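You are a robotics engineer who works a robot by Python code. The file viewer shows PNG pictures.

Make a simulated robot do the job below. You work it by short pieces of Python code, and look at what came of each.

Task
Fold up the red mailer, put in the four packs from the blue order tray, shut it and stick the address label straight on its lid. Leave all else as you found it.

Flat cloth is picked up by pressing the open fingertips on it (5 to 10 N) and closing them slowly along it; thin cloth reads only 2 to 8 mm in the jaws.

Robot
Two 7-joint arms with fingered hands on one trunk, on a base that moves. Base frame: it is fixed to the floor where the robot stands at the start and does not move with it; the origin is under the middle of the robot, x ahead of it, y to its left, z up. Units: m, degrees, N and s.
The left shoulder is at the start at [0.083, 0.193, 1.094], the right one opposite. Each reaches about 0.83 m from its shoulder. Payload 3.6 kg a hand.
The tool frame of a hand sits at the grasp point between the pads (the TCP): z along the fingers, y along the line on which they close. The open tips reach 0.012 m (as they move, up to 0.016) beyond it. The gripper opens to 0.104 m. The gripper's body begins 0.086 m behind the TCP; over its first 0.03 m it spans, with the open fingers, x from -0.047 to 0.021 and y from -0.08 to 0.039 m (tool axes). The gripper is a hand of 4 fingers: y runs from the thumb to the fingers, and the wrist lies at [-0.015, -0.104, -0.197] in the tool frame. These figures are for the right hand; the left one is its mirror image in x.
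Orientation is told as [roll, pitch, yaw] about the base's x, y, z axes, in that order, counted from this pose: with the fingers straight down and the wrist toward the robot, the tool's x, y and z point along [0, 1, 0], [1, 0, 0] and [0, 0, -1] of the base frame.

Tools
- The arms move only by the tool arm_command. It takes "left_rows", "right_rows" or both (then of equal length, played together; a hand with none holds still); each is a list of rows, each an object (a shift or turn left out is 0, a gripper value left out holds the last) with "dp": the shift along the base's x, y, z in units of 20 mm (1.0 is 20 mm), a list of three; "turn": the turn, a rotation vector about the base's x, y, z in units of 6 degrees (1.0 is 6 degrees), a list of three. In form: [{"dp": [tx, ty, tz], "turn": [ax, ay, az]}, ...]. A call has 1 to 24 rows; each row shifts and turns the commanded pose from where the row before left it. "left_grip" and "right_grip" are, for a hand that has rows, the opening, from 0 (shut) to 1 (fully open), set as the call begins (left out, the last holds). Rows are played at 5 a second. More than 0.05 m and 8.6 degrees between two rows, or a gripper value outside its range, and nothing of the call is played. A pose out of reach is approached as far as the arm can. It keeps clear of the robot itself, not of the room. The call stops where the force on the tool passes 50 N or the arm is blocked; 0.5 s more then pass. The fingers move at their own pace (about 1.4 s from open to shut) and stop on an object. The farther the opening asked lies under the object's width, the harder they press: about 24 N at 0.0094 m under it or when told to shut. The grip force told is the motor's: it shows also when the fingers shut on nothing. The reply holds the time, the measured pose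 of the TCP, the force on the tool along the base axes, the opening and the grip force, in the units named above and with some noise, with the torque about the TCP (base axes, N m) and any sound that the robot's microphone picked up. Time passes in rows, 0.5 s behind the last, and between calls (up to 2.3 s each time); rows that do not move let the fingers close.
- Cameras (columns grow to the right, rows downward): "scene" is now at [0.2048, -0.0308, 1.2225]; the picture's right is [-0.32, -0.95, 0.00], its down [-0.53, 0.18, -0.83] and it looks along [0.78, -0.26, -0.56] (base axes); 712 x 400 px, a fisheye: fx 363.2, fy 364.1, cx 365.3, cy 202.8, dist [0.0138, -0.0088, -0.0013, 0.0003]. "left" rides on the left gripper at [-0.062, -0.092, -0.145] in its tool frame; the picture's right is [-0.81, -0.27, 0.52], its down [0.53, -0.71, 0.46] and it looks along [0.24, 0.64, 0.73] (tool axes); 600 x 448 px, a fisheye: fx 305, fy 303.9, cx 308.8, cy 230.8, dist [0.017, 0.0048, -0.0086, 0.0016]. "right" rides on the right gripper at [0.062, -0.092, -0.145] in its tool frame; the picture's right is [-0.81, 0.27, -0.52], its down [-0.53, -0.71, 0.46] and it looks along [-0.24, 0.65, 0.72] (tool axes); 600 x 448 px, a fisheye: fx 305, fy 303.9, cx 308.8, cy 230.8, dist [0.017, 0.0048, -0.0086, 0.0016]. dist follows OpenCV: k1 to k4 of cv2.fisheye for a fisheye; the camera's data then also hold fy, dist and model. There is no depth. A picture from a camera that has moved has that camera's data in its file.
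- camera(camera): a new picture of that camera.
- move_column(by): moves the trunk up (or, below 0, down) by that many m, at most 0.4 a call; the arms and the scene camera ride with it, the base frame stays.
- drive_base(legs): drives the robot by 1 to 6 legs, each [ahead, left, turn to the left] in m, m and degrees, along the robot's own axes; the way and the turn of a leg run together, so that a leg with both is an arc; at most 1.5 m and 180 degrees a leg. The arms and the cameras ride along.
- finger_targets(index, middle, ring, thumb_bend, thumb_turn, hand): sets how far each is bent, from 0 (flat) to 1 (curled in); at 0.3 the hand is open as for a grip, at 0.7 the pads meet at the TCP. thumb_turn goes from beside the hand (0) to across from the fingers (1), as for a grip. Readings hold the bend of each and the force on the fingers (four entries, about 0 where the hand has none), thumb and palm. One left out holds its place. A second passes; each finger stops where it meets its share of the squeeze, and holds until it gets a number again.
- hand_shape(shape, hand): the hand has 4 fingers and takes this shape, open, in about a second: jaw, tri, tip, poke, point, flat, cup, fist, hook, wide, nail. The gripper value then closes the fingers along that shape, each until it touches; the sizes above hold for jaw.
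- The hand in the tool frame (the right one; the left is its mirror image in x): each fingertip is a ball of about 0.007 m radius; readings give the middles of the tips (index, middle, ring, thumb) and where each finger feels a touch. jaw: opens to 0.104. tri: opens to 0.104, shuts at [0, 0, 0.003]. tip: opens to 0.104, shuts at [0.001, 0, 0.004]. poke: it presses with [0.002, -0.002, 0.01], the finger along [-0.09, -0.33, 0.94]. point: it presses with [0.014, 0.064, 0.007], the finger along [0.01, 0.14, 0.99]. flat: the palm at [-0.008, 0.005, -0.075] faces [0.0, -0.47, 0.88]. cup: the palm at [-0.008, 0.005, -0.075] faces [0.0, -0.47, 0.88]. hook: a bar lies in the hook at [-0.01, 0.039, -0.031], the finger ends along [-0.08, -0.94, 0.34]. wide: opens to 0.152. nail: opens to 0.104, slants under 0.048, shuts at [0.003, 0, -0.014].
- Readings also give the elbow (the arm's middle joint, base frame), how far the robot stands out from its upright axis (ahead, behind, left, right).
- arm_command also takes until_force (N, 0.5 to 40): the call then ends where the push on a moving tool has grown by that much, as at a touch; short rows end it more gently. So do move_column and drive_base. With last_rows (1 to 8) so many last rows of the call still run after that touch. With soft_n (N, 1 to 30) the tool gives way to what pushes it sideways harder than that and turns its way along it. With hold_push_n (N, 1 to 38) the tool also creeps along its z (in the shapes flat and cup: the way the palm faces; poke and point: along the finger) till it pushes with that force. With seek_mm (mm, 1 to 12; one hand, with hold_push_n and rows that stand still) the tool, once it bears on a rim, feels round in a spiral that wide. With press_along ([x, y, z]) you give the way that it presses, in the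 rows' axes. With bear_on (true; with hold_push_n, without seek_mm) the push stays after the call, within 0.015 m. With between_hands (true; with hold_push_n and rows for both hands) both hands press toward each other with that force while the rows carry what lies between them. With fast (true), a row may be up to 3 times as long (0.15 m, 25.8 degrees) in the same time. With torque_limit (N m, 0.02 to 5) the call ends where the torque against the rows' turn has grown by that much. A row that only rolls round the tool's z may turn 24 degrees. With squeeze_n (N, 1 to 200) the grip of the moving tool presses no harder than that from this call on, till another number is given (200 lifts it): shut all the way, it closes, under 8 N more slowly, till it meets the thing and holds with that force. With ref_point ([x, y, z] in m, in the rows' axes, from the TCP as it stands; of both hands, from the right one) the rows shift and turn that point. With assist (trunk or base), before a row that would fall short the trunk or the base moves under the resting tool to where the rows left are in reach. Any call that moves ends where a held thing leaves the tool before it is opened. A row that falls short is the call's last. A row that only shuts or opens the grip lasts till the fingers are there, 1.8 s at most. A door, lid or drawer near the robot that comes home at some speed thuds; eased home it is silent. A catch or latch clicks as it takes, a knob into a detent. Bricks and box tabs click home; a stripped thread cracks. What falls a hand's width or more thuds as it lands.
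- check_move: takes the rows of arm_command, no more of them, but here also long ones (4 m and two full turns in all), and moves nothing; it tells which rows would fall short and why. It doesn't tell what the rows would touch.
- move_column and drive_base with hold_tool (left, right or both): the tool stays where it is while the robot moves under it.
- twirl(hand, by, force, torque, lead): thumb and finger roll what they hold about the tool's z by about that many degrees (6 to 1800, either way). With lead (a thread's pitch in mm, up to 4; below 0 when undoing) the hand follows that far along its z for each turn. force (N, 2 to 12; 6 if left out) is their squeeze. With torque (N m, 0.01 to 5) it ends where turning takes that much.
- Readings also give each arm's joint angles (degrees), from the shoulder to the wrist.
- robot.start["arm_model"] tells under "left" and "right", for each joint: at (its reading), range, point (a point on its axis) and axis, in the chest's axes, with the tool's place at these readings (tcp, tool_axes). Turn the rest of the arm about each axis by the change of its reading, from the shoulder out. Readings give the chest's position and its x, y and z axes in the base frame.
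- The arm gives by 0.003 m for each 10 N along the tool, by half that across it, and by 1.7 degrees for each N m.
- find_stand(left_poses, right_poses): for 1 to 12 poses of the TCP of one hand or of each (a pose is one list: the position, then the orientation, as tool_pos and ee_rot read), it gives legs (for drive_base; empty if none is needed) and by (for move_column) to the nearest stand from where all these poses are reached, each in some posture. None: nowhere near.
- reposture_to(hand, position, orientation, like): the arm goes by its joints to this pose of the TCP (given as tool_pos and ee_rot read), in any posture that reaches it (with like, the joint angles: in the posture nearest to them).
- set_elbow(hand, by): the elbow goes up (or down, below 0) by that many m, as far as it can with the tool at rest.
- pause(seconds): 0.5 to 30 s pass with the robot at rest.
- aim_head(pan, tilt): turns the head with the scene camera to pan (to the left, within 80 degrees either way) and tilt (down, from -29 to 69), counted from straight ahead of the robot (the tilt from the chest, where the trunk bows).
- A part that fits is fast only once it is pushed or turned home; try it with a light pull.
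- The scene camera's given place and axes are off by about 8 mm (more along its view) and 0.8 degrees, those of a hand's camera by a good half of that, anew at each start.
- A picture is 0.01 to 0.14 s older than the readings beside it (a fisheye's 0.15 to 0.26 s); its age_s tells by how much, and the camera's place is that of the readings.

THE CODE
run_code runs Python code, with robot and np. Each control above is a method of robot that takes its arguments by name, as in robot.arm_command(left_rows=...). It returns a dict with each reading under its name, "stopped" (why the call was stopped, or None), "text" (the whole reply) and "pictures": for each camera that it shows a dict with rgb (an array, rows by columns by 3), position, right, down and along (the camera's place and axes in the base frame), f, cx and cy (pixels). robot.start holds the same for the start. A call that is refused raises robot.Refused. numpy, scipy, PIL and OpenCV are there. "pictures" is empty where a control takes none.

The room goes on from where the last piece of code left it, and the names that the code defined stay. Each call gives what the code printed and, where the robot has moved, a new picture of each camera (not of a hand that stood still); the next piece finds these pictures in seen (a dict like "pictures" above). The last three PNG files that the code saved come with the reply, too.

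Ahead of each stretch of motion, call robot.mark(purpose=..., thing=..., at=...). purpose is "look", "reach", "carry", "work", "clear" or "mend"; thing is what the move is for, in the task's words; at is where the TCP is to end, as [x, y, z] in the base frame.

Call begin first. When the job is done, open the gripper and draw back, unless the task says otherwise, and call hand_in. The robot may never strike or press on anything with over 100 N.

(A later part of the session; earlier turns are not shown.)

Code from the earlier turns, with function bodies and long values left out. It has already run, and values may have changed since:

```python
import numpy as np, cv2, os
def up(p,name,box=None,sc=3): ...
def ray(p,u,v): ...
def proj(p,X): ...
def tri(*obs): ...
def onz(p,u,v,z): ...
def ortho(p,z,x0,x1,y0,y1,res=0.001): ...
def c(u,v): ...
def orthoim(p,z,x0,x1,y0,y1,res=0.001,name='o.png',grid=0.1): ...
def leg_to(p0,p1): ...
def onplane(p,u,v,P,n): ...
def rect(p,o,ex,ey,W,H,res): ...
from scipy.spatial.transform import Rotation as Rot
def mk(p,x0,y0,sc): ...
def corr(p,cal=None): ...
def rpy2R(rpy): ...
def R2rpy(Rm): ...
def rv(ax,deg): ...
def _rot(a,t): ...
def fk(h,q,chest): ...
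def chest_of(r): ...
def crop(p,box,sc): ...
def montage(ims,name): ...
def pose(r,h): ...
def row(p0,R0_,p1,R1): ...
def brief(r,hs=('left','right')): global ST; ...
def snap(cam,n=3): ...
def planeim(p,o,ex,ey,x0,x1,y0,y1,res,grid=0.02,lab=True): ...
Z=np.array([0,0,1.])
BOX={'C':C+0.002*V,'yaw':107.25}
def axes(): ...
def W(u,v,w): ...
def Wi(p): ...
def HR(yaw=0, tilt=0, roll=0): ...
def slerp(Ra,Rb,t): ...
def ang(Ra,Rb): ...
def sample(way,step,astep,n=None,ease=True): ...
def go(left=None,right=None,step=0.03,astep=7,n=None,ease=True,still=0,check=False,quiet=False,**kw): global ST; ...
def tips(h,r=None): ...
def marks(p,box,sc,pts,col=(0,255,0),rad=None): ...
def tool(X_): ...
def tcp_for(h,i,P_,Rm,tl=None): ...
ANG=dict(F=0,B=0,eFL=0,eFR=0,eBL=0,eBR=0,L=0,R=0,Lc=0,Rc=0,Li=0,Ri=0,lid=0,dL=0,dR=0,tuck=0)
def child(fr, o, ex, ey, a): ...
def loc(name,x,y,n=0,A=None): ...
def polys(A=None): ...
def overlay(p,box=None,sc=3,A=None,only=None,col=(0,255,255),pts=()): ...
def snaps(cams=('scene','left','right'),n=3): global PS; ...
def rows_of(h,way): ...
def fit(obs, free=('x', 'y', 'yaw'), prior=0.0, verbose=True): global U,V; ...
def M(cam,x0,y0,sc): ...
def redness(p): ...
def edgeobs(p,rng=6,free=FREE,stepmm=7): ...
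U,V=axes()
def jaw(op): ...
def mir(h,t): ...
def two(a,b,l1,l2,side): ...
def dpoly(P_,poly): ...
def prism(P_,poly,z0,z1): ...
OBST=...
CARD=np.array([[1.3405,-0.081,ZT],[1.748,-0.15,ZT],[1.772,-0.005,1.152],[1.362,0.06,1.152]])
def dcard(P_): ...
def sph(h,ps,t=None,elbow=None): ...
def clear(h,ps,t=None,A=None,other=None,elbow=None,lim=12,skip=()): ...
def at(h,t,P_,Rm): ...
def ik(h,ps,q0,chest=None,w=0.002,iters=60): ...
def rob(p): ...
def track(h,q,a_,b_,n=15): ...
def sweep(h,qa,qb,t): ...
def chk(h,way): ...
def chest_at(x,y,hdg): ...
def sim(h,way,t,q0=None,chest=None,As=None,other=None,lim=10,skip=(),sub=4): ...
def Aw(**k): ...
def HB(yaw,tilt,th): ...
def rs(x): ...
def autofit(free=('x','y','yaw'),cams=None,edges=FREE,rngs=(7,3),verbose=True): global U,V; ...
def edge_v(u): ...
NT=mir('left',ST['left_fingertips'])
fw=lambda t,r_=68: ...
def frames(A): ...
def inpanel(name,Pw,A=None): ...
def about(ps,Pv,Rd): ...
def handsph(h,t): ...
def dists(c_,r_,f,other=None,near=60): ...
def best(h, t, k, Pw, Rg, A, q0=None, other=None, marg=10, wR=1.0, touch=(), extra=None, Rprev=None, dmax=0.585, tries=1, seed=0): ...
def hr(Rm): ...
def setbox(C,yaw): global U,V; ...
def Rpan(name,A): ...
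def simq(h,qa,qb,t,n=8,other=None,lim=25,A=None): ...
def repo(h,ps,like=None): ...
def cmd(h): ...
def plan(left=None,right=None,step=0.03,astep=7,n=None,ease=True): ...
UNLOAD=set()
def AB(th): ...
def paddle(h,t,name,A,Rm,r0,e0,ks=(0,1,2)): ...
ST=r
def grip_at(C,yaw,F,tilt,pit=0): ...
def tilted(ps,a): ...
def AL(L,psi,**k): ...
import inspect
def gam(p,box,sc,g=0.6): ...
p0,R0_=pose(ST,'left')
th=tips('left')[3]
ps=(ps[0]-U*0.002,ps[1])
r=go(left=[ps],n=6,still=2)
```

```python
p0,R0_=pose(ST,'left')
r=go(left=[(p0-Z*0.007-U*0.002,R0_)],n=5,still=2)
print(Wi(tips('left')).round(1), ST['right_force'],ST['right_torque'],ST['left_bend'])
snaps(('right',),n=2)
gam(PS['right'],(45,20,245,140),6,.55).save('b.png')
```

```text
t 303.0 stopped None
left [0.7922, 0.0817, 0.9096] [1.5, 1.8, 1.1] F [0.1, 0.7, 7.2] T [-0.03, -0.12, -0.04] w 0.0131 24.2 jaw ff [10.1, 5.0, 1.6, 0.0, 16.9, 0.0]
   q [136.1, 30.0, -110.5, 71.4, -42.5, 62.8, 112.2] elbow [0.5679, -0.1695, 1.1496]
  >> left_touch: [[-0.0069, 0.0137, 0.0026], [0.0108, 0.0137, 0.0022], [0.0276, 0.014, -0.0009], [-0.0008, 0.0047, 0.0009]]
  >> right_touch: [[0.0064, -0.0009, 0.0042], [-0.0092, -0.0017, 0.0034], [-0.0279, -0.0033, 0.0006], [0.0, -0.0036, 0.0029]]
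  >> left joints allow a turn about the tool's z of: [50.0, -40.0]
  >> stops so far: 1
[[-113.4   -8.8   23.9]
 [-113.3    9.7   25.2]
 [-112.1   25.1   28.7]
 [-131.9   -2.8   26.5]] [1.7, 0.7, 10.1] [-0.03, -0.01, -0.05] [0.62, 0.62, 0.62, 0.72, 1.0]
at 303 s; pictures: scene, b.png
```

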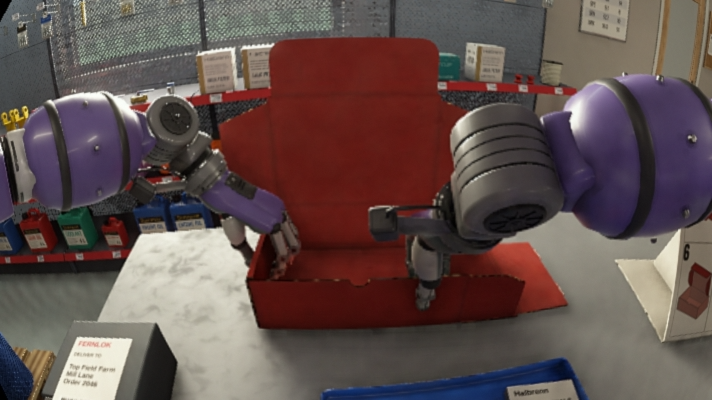

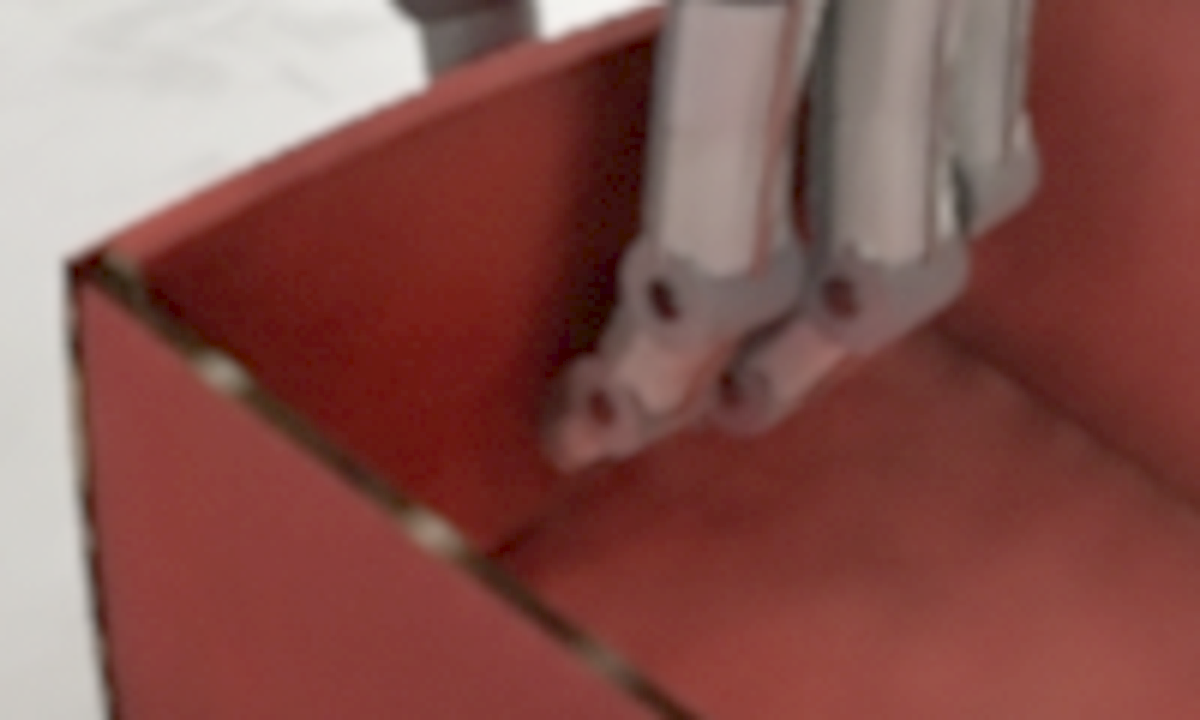

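```python
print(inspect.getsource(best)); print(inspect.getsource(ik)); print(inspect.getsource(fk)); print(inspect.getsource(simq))
print(OBST, CARD)
rr=robot.camera(camera='right');print(rr['text'],[k for k in rr])
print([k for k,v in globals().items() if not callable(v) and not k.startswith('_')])
print({h:[j['range'] for j in robot.start['arm_model'][h]['joints']] if 'joints' in robot.start['arm_model'][h] else robot.start['arm_model'][h] for h in ('left','right')})
```

```text
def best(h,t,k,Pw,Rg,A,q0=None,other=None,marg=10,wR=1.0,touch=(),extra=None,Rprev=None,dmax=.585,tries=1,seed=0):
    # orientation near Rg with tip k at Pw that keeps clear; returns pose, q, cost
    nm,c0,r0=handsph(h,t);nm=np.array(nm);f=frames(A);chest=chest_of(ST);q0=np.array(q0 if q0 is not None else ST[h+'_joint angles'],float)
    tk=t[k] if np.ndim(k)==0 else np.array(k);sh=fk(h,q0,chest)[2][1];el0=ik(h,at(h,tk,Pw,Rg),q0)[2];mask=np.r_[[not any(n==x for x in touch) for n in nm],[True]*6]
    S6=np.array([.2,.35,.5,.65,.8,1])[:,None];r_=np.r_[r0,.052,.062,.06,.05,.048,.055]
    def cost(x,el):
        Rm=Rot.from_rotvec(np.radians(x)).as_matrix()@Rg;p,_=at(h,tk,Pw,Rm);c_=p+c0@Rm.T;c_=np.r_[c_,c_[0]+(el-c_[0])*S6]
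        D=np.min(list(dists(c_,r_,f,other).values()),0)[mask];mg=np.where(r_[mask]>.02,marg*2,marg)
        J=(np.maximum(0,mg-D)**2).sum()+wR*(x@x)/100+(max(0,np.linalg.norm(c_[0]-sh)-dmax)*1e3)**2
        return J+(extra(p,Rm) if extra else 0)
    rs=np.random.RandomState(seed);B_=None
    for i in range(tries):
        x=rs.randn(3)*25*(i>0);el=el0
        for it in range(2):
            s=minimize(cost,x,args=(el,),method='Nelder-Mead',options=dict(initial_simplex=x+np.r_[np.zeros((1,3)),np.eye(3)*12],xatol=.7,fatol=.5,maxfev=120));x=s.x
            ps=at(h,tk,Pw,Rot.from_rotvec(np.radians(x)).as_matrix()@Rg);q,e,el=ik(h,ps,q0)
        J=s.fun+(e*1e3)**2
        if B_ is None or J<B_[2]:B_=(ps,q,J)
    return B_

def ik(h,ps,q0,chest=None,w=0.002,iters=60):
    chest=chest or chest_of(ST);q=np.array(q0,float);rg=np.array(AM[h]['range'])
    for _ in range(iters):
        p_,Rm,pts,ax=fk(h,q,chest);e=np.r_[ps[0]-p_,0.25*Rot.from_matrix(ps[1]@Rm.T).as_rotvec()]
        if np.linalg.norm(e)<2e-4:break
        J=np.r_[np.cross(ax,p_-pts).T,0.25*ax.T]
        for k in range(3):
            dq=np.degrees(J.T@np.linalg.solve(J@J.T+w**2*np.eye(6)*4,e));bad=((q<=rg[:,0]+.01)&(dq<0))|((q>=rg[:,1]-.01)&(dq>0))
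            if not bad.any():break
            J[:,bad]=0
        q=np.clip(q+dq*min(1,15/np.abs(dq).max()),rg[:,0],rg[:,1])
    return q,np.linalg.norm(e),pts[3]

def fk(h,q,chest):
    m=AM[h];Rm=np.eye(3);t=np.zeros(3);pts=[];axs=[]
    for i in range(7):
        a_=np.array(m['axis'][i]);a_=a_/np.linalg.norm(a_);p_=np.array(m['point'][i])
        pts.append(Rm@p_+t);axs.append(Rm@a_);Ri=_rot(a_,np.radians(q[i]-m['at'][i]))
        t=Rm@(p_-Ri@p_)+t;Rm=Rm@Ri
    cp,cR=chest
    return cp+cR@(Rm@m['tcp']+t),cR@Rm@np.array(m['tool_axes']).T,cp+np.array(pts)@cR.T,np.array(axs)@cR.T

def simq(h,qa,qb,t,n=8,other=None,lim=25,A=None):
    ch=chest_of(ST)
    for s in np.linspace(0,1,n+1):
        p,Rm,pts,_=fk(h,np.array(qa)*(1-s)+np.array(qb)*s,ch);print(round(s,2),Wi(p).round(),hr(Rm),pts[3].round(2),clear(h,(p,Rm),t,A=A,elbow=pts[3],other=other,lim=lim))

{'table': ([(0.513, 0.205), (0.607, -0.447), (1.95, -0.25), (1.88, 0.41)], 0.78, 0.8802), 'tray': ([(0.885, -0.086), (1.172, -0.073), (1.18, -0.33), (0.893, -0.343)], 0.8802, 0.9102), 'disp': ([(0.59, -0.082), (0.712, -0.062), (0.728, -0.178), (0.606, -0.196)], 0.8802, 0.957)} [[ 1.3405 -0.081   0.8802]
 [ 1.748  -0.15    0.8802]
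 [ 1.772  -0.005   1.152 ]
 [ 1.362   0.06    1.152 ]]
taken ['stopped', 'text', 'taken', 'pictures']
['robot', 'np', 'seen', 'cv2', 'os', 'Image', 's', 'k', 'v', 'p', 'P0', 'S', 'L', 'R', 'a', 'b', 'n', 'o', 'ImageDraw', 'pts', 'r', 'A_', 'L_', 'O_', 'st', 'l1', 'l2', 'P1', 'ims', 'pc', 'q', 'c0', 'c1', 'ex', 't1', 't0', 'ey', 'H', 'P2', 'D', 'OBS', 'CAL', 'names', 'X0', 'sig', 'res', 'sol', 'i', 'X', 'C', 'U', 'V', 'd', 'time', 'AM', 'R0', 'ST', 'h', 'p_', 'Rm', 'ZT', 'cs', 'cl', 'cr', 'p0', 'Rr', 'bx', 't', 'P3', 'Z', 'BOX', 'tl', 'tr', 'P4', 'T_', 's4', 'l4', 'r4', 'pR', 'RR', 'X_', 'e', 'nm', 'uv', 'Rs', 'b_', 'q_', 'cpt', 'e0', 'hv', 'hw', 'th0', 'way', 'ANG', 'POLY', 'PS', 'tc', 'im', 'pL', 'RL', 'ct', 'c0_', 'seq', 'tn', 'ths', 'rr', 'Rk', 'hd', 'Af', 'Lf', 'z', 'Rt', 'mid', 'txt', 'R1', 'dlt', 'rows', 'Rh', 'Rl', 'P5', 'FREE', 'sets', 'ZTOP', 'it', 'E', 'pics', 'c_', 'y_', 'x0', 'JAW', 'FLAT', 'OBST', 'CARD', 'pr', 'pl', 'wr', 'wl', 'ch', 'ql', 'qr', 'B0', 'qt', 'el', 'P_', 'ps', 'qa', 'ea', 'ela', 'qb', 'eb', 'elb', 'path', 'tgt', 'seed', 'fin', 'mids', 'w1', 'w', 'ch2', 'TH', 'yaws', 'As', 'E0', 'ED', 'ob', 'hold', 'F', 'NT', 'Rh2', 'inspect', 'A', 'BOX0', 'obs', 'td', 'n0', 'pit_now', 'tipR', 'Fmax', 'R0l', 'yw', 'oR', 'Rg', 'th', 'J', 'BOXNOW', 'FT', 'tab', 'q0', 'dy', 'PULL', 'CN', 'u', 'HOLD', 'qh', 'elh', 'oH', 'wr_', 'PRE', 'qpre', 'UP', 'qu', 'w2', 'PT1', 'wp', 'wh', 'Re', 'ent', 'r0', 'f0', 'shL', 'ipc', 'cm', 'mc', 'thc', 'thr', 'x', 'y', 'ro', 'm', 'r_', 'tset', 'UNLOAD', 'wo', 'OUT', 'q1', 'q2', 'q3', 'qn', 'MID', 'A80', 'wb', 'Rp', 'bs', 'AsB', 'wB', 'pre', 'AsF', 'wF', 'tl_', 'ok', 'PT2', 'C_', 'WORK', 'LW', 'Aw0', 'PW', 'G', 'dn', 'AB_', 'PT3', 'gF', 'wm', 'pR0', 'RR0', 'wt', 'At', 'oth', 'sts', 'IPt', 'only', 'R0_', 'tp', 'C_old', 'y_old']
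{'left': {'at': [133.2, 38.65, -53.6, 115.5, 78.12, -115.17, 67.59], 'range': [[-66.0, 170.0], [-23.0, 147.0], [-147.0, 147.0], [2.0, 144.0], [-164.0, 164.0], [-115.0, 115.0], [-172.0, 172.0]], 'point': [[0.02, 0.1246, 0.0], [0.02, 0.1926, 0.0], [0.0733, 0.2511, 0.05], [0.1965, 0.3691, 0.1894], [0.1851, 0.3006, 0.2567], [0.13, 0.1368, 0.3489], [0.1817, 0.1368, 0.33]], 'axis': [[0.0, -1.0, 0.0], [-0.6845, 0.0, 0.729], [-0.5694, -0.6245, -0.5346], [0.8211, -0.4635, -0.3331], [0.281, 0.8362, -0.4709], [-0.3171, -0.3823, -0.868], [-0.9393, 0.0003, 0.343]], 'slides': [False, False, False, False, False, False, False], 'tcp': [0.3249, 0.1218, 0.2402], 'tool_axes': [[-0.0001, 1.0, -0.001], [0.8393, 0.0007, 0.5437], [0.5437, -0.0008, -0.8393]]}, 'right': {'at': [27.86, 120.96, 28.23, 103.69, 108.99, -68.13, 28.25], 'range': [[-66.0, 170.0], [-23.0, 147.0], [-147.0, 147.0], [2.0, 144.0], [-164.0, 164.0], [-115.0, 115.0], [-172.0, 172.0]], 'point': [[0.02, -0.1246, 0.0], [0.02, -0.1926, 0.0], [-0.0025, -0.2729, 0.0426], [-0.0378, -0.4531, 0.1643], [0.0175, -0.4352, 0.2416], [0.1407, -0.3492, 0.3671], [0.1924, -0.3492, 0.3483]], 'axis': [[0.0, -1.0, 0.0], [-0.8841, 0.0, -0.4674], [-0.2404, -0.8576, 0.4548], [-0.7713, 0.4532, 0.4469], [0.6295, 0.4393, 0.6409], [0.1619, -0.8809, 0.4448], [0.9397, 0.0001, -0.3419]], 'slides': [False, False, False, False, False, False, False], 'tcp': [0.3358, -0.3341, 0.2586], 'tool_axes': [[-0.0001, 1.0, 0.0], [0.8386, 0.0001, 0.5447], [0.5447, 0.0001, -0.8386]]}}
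at 303 s; pictures: none, as the robot has not moved
```

```python
SOUNDS=[]
def _wrap(name):
    f=getattr(robot,name)
    def g(*a,**k):
        r=f(*a,**k)
        for l in r.get('text','').split('\n'):
            if any(w in l.lower() for w in('sound','click','thud','heard','crack')):print('  !!SOUND',name,l);SOUNDS.append((r.get('time_s'),l))
        return r
    return g
_cam=_wrap('camera')
def snap(cam,n=3):
    ims=[_cam(camera=cam)['pictures'][cam] for i in range(n)]
    p=dict(ims[-1]);p['rgb']=np.mean([i['rgb'].astype(float) for i in ims],0).round().astype(np.uint8);p['cam']=cam;return p
ANG.update(L=90,Lc=90,Li=91,eFL=90,eBL=90,F=90,B=90)
BOXNOW=(BOX['C'].copy(),BOX['yaw'])
setbox([0.89,0.05],91)
SH=jaw(0.0)
holdL=(W(-62,-82.5,50),HR(0,-3))
for q0 in ([133,38,-53,115,78,-100,67],[100,20,-40,120,70,-80,67],[60,100,-20,120,70,-80,67]):
    qh,e,elh=ik('left',holdL,q0);print(qh.round(),e,elh.round(2),clear('left',holdL,SH,elbow=elh,lim=25))
print(chk('left',[(ST['left_tool_pos']+Z*.1,pose(ST,'left')[1]),(holdL[0]+Z*.07,holdL[1])]))
qh,e,elh=ik('left',holdL,[133,38,-53,115,78,-100,67]);oH=sph('left',holdL,SH,elbow=elh)
q=np.array(ST['right_joint angles'])
for ang,hd in((0,70),(25,70),(55,70),(90,65),(115,58),(135,50)):
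    A=Aw(eBR=ang);Rm=HR(hd,0);ps=paddle('right',NT,'eBR',A,Rm,32,58)
    q=sim('right',[ps],NT,q0=q,As=[A],other=oH,lim=18,sub=8)
setbox(BOXNOW[0],BOXNOW[1])
```

```text
[115.  36. -73. 127.  58. -99.  79.] 1.5137300761790465e-07 [ 0.54 -0.18  1.07] {'t2-F': -1, 'f1-F': 6, 'f2-F': 7, 'f0-F': 6, 'th-F': 3, 't3-F': -1, 't1-F': -1, 't0-F': -1, 't2-eFL': 25, 'f2-eFL': 22, 'f2-L': 24, 'f2-Lc': 17, 't2-Li': 18, 'f2-Li': 15}
[ 104.   32.  -62.  127.   52. -108.   73.] 1.8587252321735655e-06 [ 0.56 -0.18  1.02] {'t2-F': -1, 'f1-F': 6, 'f2-F': 7, 'f0-F': 6, 'th-F': 3, 't3-F': -1, 't1-F': -1, 't0-F': -1, 't2-eFL': 25, 'f2-eFL': 22, 'f2-L': 24, 'f2-Lc': 17, 't2-Li': 18, 'f2-Li': 15, 'arm-disp': 23}
[ 101.   31.  -58.  128.   50. -110.   71.] 1.600964451960236e-05 [ 0.56 -0.18  1.01] {'t2-F': -1, 'f1-F': 6, 'f2-F': 7, 'f0-F': 6, 'th-F': 3, 't3-F': -1, 't1-F': -1, 't0-F': -1, 't2-eFL': 25, 'f2-eFL': 22, 'f2-L': 24, 'f2-Lc': 17, 't2-Li': 18, 'f2-Li': 15, 'arm-disp': 9}
left hand would fall short: row 2 (row 2: joint 1, 7 at its end (1 is at the shoulder); short by 0.066 m and 49.0 degrees; another posture of the arm reaches the last pose; with assist the robot looks for a place from which the rows are in reach)
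0 [-50 123  77  70 128 -64 -61] err 0 d 0.524 [ 1.33 -0.17  1.11] {'f0-eBR': 0, 't0-eBR': 6, 't3-Ri': 16, 't3-table': 17, 'arm-card': -10}
0 [-48 117  76  81 125 -61 -57] err 0 d 0.494 [ 1.35 -0.2   1.11] {'f0-eBR': 1, 't0-eBR': 0, 't3-Ri': 16, 't3-table': 17, 'arm-card': -7}
0 [-47 114  75  91 122 -58 -51] err 0 d 0.464 [ 1.37 -0.21  1.11] {'f1-eBR': 18, 'f0-eBR': 3, 't1-eBR': 12, 't0-eBR': 0, 'th-Ri': 18, 't3-Ri': 15, 't3-table': 17, 'arm-card': 10}
0 [-42 108  72 109 111 -52 -31] err 0 d 0.398 [ 1.38 -0.24  1.12] {'t2-eBR': 18, 'f1-eBR': 8, 'f0-eBR': 8, 't1-eBR': 0, 't0-eBR': 3}
0 [-41 109  70 116 100 -47 -12] err 0 d 0.368 [ 1.38 -0.23  1.12] {'t2-eBR': 12, 'f1-eBR': 9, 'f2-eBR': 18, 'f0-eBR': 14, 't1-eBR': 0, 't0-eBR': 9}
0 [-39 113  69 121  87 -46  10] err 0 d 0.348 [ 1.37 -0.22  1.13] {'th-eFR': -7, 't3-eFR': 16, 't2-eBR': 7, 'f1-eBR': 9, 'f2-eBR': 13, 't1-eBR': 0, 't0-eBR': 13}
at 303 s; pictures: scene
```

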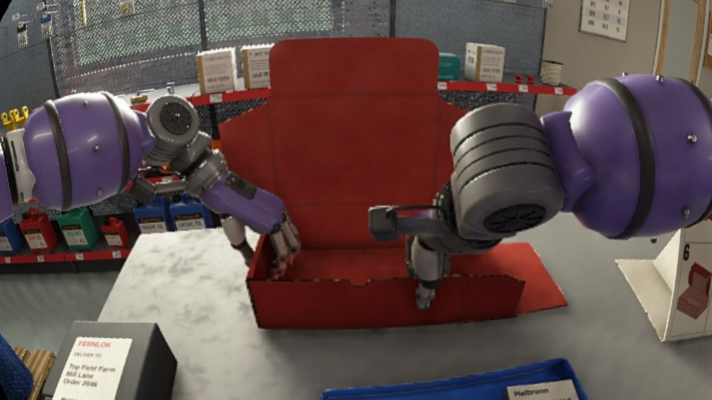

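```python
setbox([0.89,0.05],91)
q=np.array(ST['right_joint angles'])
print('front')
for ang,hd,tl in((0,65,-20),(25,68,-20),(55,72,-20),(90,80,-20),(115,88,-20),(135,95,-20)):
    A=Aw(eFR=ang);Rm=HR(hd,tl);ps=paddle('right',NT,'eFR',A,Rm,40,58)
    q=sim('right',[ps],NT,q0=q,As=[A],other=oH,lim=45,sub=8,skip=('eFR','base','table','R','Rc','Ri'))
print('back')
for ang,hd,tl in((0,70,-22),(25,70,-22),(55,70,-20),(90,68,-18),(115,64,-15),(135,60,-12)):
    A=Aw(eBR=ang,eFR=88);Rm=HR(hd,tl);ps=paddle('right',NT,'eBR',A,Rm,36,58)
    q=sim('right',[ps],NT,q0=q,As=[A],other=oH,lim=35,sub=8,skip=('eBR','base','table','R','Rc','Ri'))
setbox(BOXNOW[0],BOXNOW[1])
```

```text
front
0 [-24  99  68 132 104 -78 -10] err 0 d 0.299 [ 1.4  -0.29  1.13] {'t1-F': 42, 't2-tray': 35, 'f1-tray': 17, 'f2-tray': 36, 'f0-tray': 15, 'th-tray': 42, 't3-tray': 37, 't1-tray': 17, 't0-tray': 5}
0 [-26 103  67 125 105 -76 -16] err 0 d 0.329 [ 1.4  -0.27  1.13] {'f1-F': 41, 'f0-F': 42, 't1-F': 35, 't0-F': 40, 'f1-tray': 40, 'f0-tray': 25, 'th-tray': 42, 't3-tray': 37, 't1-tray': 41, 't0-tray': 20}
0 [-28 110  68 113 109 -76 -26] err 0 d 0.381 [ 1.38 -0.24  1.15] {'f0-F': 40, 't0-F': 38}
0 [-31 119  69 106 112 -75 -35] err 0 d 0.410 [ 1.35 -0.2   1.16] {'f0-F': 30, 't0-F': 30}
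0 [-35 128  70  96 115 -74 -44] err 0 d 0.445 [ 1.32 -0.17  1.16] {}
0 [-36 131  71  94 116 -75 -49] err 0 d 0.451 [ 1.3  -0.15  1.17] {'f0-F': 41, 't0-F': 40, 'neck-dR': 44}
back
0 [-39 135  69  67 116 -77 -47] err 0 d 0.532 [ 1.29 -0.14  1.16] {}
0 [-36 129  68  78 114 -76 -42] err 0 d 0.504 [ 1.31 -0.16  1.16] {}
0 [-35 125  68  87 113 -73 -37] err 0 d 0.474 [ 1.33 -0.17  1.16] {}
0 [-34 124  67  95 111 -69 -28] err 0 d 0.447 [ 1.33 -0.18  1.16] {'t2-B': 22, 'f1-B': 32, 'f2-B': 26, 't1-B': 28, 'f0-eFR': 21, 't0-eFR': 22, 'f2-dR': 26, 'palm-dR': 33}
0 [-32 121  67 106 108 -64 -16] err 0 d 0.408 [ 1.34 -0.19  1.16] {'t2-B': 33, 'f1-eFR': 10, 'f2-eFR': 33, 'palm-eFR': 35, 'f0-eFR': 6, 't1-eFR': 28, 't0-eFR': 14}
0 [-33 122  67 108 105 -59  -9] err 0 d 0.400 [ 1.34 -0.19  1.16] {'t2-B': 26, 'f2-B': 28, 'f2-lid': 34, 'f1-eFR': 15, 'f2-eFR': 34, 'palm-eFR': 24, 'f0-eFR': 16, 'f2-dR': 35}
at 303 s; pictures: none, as the robot has not moved
```

```python
setbox([0.89,0.05],91)
OP=jaw(0.05)
preR=paddle('right',NT,'eFR',Aw(eFR=0),HR(65,-20),54,58);preR=(preR[0]-V*0.012,preR[1])
qr,e,elr=ik('right',preR,[-24,99,68,132,104,-78,-10]);oR=sph('right',preR,NT,elbow=elr);print(qr.round(),e)
preL=(W(-62,-82.5,112),HR(0,-3))
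qb,e,elb=ik('left',preL,[120,36,-73,127,58,-99,79]);print('pre',qb.round(),e,elb.round(2))
for up in [(W(-130,0,115),HR(-90,0)),(W(-150,-60,130),HR(-70,0)),(W(-190,-90,150),HR(-65,15))]:
    qa,e,ela=ik('left',up,ST['left_joint angles']);print('from',qa.round(),e,ela.round(2))
    simq('left',qa,qb,OP,other=oR,lim=30)
setbox(BOXNOW[0],BOXNOW[1])
```

```text
[-22.  98.  69. 134. 106. -81.  -9.] 1.0209801238775474e-06
pre [ 123.   34.  -69.  124.   68. -102.   78.] 2.1148365922362897e-05 [ 0.55 -0.18  1.11]
from [ 145.   37. -109.   77.  -39.   72.  116.] 4.262634278607881e-07 [ 0.53 -0.2   1.19]
0.0 [-130.   -0.  115.] [-90   0   0] [ 0.53 -0.2   1.19] {'t2-Lc': 28, 't1-Lc': 25, 't0-Lc': 26, 't2-Li': 29, 't1-Li': 26, 't0-Li': 26}
0.12 [-29.  21. 163.] [-85  23   8] [ 0.54 -0.2   1.18] {'t2-lid': 24, 'f2-lid': 25, 'palm-lid': 27, 'f2-tuck': 30, 'palm-tuck': 26}
0.25 [ 34.  40. 226.] [-73  43   7] [ 0.54 -0.19  1.17] {'t2-lid': 6, 'f1-lid': 23, 'f2-lid': 15, 't1-lid': 18, 't2-tuck': 3, 'f1-tuck': 19, 'f2-tuck': 4, 'palm-tuck': 16, 't1-tuck': 18}
0.38 [ 57.  62. 274.] [-60  55  -1] [ 0.54 -0.19  1.16] {'th-lid': 27, 't3-lid': 20, 't2-tuck': 5, 'f1-tuck': -7, 'f2-tuck': 3, 'palm-tuck': 13, 'f0-tuck': 8, 'th-tuck': 26, 't3-tuck': 20, 't1-tuck': -7, 't0-tuck': 6}
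0.5 [ 53.  80. 287.] [-46  58 -12] [ 0.54 -0.18  1.15] {'th-lid': 23, 't3-lid': 16, 't2-tuck': 26, 'f1-tuck': 14, 'f2-tuck': 19, 'palm-tuck': 11, 'f0-tuck': 5, 'th-tuck': 15, 't3-tuck': 8, 't1-tuck': 16, 't0-tuck': 4}
0.62 [ 36.  83. 262.] [-31  49 -21] [ 0.54 -0.18  1.14] {'th-lid': 20, 't3-lid': 12, 't2-tuck': 29, 'f1-tuck': -4, 'f2-tuck': -9, 'palm-tuck': -6, 'f0-tuck': 2, 'th-tuck': 20, 't3-tuck': 13, 't1-tuck': 23, 't0-tuck': 14}
0.75 [ 14.  56. 210.] [-14  32 -23] [ 0.54 -0.18  1.13] {'t2-lid': 1, 'f1-lid': -1, 'f2-lid': 2, 'palm-lid': 26, 'f0-lid': -5, 't1-lid': -1, 't0-lid': -6, 't2-tuck': 21, 'f1-tuck': -7, 'f2-tuck': -8, 'palm-tuck': 16, 'f0-tuck': -5, 't1-tuck': 18, 't0-tuck': 9}
0.88 [-16.  -2. 152.] [ -3  13 -15] [ 0.54 -0.18  1.12] {'f1-lid': 30, 'f2-lid': 26, 'f0-lid': 30}
1.0 [-62. -83. 112.] [ 0 -3  0] [ 0.55 -0.18  1.11] {'t2-Lc': 29, 't2-Li': 29}
from [ 159.   52. -117.  103.  -48.   57.  143.] 9.153190078179237e-06 [ 0.48 -0.28  1.21]
0.0 [-150.  -60.  130.] [-70   0   0] [ 0.48 -0.28  1.21] {}
0.12 [-51. -43. 182.] [-72  23   1] [ 0.49 -0.26  1.2 ] {}
0.25 [ 11. -24. 243.] [-66  42  -1] [ 0.49 -0.25  1.19] {}
0.38 [ 35.   3. 291.] [-57  55  -7] [ 0.5  -0.23  1.18] {}
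0.5 [ 33.  32. 303.] [-44  59 -16] [ 0.51 -0.22  1.17] {'t2-tuck': 8, 'f1-tuck': 24, 'f2-tuck': 15, 't1-tuck': 17}
0.62 [ 17.  48. 277.] [-28  51 -24] [ 0.52 -0.2   1.16] {'t2-tuck': -7, 'f1-tuck': -3, 'f2-tuck': -8, 'f0-tuck': 5, 't1-tuck': -5, 't0-tuck': 3}
0.75 [ -3.  37. 221.] [-12  34 -24] [ 0.53 -0.19  1.14] {'t2-lid': 4, 'f1-lid': 5, 'f2-lid': 2, 'f0-lid': 9, 't1-lid': 5, 't0-lid': 9, 't2-tuck': 12, 'f1-tuck': 4, 'f2-tuck': -1, 'f0-tuck': 7, 't1-tuck': 10, 't0-tuck': 9}
0.88 [-28.  -9. 158.] [ -1  15 -15] [ 0.54 -0.18  1.12] {}
1.0 [-62. -83. 112.] [ 0 -3  0] [ 0.55 -0.18  1.11] {'t2-Lc': 29, 't2-Li': 29}
from [ 158.   71. -113.  111.  -45.   53.  139.] 8.274125051466004e-07 [ 0.43 -0.35  1.16]
0.0 [-190.  -90.  150.] [-65  15   0] [ 0.43 -0.35  1.16] {}
0.12 [-112.  -59.  215.] [-64  35   2] [ 0.44 -0.33  1.16] {}
0.25 [-62. -30. 276.] [-59  51  -1] [ 0.45 -0.3   1.17] {}
0.38 [-39.   2. 315.] [-50  61  -8] [ 0.46 -0.28  1.16] {}
0.5 [-34.  32. 318.] [-38  61 -17] [ 0.48 -0.25  1.16] {'t2-tuck': 20, 'f2-tuck': 29, 't1-tuck': 27}
0.62 [-35.  48. 284.] [-24  52 -24] [ 0.49 -0.23  1.15] {'t2-tuck': -7, 'f1-tuck': -2, 'f2-tuck': -7, 'f0-tuck': 5, 't1-tuck': -4, 't0-tuck': 3}
0.75 [-38.  36. 224.] [ -9  34 -23] [ 0.51 -0.21  1.14] {'t2-lid': 6, 'f1-lid': 7, 'f2-lid': 5, 'f0-lid': 11, 't1-lid': 6, 't0-lid': 9, 't2-tuck': 11, 'f1-tuck': 6, 'f2-tuck': 2, 'f0-tuck': 8, 't1-tuck': 9, 't0-tuck': 9}
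0.88 [-45. -10. 159.] [  1  15 -14] [ 0.53 -0.19  1.12] {}
1.0 [-62. -83. 112.] [ 0 -3  0] [ 0.55 -0.18  1.11] {'t2-Lc': 29, 't2-Li': 29}
at 303 s; pictures: none, as the robot has not moved
```

```python
from scipy.interpolate import CubicSpline
ch=chest_of(ST)
print('scene cam',seen['scene']['position'])
def jpath(qs,n):
    qs=np.array(qs,float);d=np.r_[0,np.cumsum(np.linalg.norm(np.diff(qs,axis=0),axis=1))];cs_=CubicSpline(d/d[-1],qs,bc_type='natural')
    return cs_(np.linspace(0,1,n+1))
def showq(h,Q,t,other=None,lim=30,A=None):
    out=[]
    for q in Q:
        p,Rm,pts,_=fk(h,q,chest_of(ST));out.append((p,Rm));print(q.round().astype(int),p.round(3),hr(Rm),pts[3].round(2),clear(h,(p,Rm),t,A=A,elbow=pts[3],other=other,lim=lim))
    return out
upL=(W(-128,-10,112),HR(-90,0));qa,e,ela=ik('left',upL,ST['left_joint angles'])
preL=(W(-62,-84,112),HR(0,-3));qb,e,elb=ik('left',preL,[120,36,-73,127,58,-99,79])
oR=sph('right',pose(ST,'right'),elbow=ST['right_elbow'])
preR=paddle('right',NT,'eFR',Aw(eFR=0),HR(65,-20),50,58);preR=(preR[0]-V*0.012,preR[1])
qr,e,elr=ik('right',preR,[-24,99,68,132,104,-78,-10]);oR=sph('right',preR,NT,elbow=elr)
print(qa.round(),qb.round())
wayj=showq('left',jpath([qa,[135,38,-92,112,12,-8,98],qb],10),OP,other=oR)
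```

```text
scene cam [ 0.9189 -0.281   1.2303]
[ 143.   30. -108.   69.  -38.   71.  116.] [ 124.   27.  -71.  115.   65. -101.   76.]
[ 143   30 -108   69  -38   71  116] [0.796 0.073 0.994] [-90   0   0] [ 0.57 -0.18  1.18] {'t2-Lc': 27, 't1-Lc': 24, 't0-Lc': 25, 't2-Li': 28, 't1-Li': 24, 't0-Li': 25}
[ 142   32 -105   80  -28   55  112] [0.874 0.059 1.018] [-90  17   4] [ 0.56 -0.18  1.18] {}
[ 140   35 -102   90  -18   39  109] [0.933 0.041 1.055] [-86  32   5] [ 0.55 -0.19  1.17] {}
[138  37 -98  99  -7  23 105] [0.97  0.028 1.093] [-79  44   3] [ 0.54 -0.19  1.16] {}
[137  38 -95 107   3   7 101] [0.987 0.027 1.122] [-70  52  -3] [ 0.53 -0.19  1.15] {}
[135  38 -92 113  13 -10  97] [0.988 0.038 1.134] [-60  54 -10] [ 0.53 -0.19  1.15] {}
[133  37 -88 116  24 -28  93] [0.977 0.056 1.126] [-47  50 -17] [ 0.53 -0.19  1.14] {}
[131  35 -84 117  34 -46  89] [0.956 0.07  1.1  ] [-32  41 -20] [ 0.54 -0.18  1.13] {}
[128  33 -80 117  44 -64  85] [0.929 0.068 1.061] [-17  27 -18] [ 0.55 -0.17  1.13] {}
[126  30 -76 116  54 -82  80] [0.897 0.045 1.022] [ -5  12 -11] [ 0.57 -0.16  1.12] {}
[ 124   27  -71  115   65 -101   76] [0.863 0.001 0.994] [ 0 -3  0] [ 0.58 -0.15  1.11] {'t2-Lc': 29, 't2-Li': 29}
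at 303 s; pictures: none, as the robot has not moved
```

```python
Q=jpath([qa,[135,38,-92,112,12,-8,98],qb],20)
wayj=[fk('left',q,chest_of(ST))[:2] for q in Q]
ps_=[pose(ST,'left')]+wayj
rr=robot.check_move(left_rows=[row(*a_,*b_) for a_,b_ in zip(ps_,ps_[1:])]);print(rr['text'][:900]);print([k for k in rr])
p0,R0_=pose(ST,'right');print(Wi(p0))
wayR=[(p0+Z*.058,R0_),(preR[0]+Z*.05-V*.01-U*.03,slerp(R0_,preR[1],.7)),(preR[0]+Z*.02,preR[1])]
sim('right',wayR,jaw(.04),lim=25)
print(chk('right',wayR))
```

```text
every row is in reach
left fingertips at the last pose, as now bent (base frame): [[0.868, 0.018, 0.985], [0.85, 0.018, 0.986], [0.834, 0.019, 0.989], [0.862, 0.0, 0.988]]
['stopped', 'text', 'every row is in reach', 'left fingertips at the last pose, as now bent (base frame)', 'pictures']
[ 71.8538 -81.2338  48.6   ]
0 [-26 132  74 125  77 -77  81] err 0 d 0.330 [ 1.3  -0.17  1.21] {}
1 [-19  97  76 131 104 -83   7] err 0 d 0.304 [ 1.41 -0.3   1.13] {}
2 [-24  98  72 123 108 -84 -18] err 0 d 0.338 [ 1.41 -0.29  1.13] {}
every row is in reach
at 303 s; pictures: scene
```

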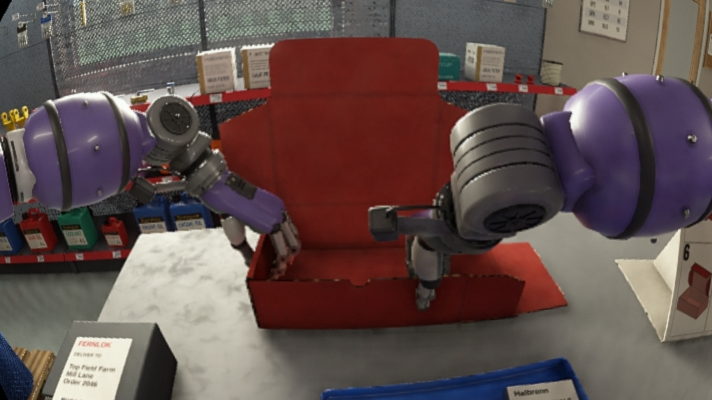

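```python
p0,R0_=pose(ST,'left')
robot.mark(purpose='clear',thing='red mailer, left wall',at=[float(x) for x in upL[0]])
UNLOAD.add('left')
r=go(left=[(p0+Z*.001+U*.002,R0_)],n=1,left_grip=0.5,quiet=True)
r=go(left=[(W(-126,-3,45),HR(-90,0)),upL],step=.025)
snaps(('left','right','scene'),n=3)
gam(PS['right'],(45,10,265,140),5,.55).save('b.png')
gam(PS['left'],(220,150,460,380),4,.6).save('c.png')
gam(PS['scene'],(235,215,345,335),8,.55).save('a.png')
```

```text
Traceback (most recent call last):
  File "code171", line 4, in <module>
    r=go(left=[(p0+Z*.001+U*.002,R0_)],n=1,left_grip=0.5,quiet=True)
  File "code17", line 35, in go
    rows=plan(left,right,step,astep,n,ease)
  File "code112", line 11, in plan
    ps=[w[0]]+sample(w,step,astep,n,ease);rows[h+'_rows']=[row(*a,*b) for a,b in zip(ps,ps[1:])]
              ~~~~~~^^^^^^^^^^^^^^^^^^^^^
  File "code17", line 17, in sample
    L_=np.array([max(np.linalg.norm(b[0]-a[0])/step,ang(a[1],b[1])/astep,1e-6) for a,b in zip(way,way[1:])]);S_=np.r_[0,np.cumsum(L_)]
                                                    ~~~^^^^^^^^^^^
TypeError: 'int' object is not callable
at 303 s; pictures: none, as the robot has not moved
```

```python
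def ang(Ra,Rb):return np.degrees(Rot.from_matrix(Rb@Ra.T).magnitude())
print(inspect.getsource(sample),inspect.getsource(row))
p0,R0_=pose(ST,'left')
robot.mark(purpose='clear',thing='red mailer, left wall',at=[float(x) for x in upL[0]])
UNLOAD.add('left')
r=go(left=[(p0+Z*.001+U*.002,R0_)],n=1,left_grip=0.5,quiet=True)
r=go(left=[(W(-126,-3,45),HR(-90,0)),upL],step=.025)
snaps(('left','right','scene'),n=3)
gam(PS['right'],(45,10,265,140),5,.55).save('b.png')
gam(PS['left'],(220,150,460,380),4,.6).save('c.png')
gam(PS['scene'],(235,215,345,335),8,.55).save('a.png')
```

```text
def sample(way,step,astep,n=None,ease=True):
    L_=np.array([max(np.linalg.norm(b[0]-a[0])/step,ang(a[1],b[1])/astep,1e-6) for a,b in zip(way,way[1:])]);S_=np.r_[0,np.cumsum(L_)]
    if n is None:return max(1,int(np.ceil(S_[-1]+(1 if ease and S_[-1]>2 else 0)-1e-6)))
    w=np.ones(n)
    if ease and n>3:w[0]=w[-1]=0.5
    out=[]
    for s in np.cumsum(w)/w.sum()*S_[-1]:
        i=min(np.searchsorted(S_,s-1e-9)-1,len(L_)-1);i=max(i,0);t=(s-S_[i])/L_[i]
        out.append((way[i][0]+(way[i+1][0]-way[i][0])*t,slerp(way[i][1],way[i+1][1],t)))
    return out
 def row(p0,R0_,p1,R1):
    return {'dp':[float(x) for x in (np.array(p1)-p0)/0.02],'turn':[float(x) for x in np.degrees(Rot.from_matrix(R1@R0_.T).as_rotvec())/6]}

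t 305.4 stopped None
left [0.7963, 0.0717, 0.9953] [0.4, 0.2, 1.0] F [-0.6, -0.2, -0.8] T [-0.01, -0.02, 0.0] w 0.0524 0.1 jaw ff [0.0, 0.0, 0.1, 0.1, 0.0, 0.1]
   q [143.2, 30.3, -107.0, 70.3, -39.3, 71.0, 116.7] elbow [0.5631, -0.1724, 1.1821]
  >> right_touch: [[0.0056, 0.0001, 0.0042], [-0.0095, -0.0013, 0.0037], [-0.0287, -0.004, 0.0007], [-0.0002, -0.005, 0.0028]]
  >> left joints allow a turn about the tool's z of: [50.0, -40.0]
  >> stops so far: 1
at 305 s; pictures: scene, left, b.png, c.png, a.png
```

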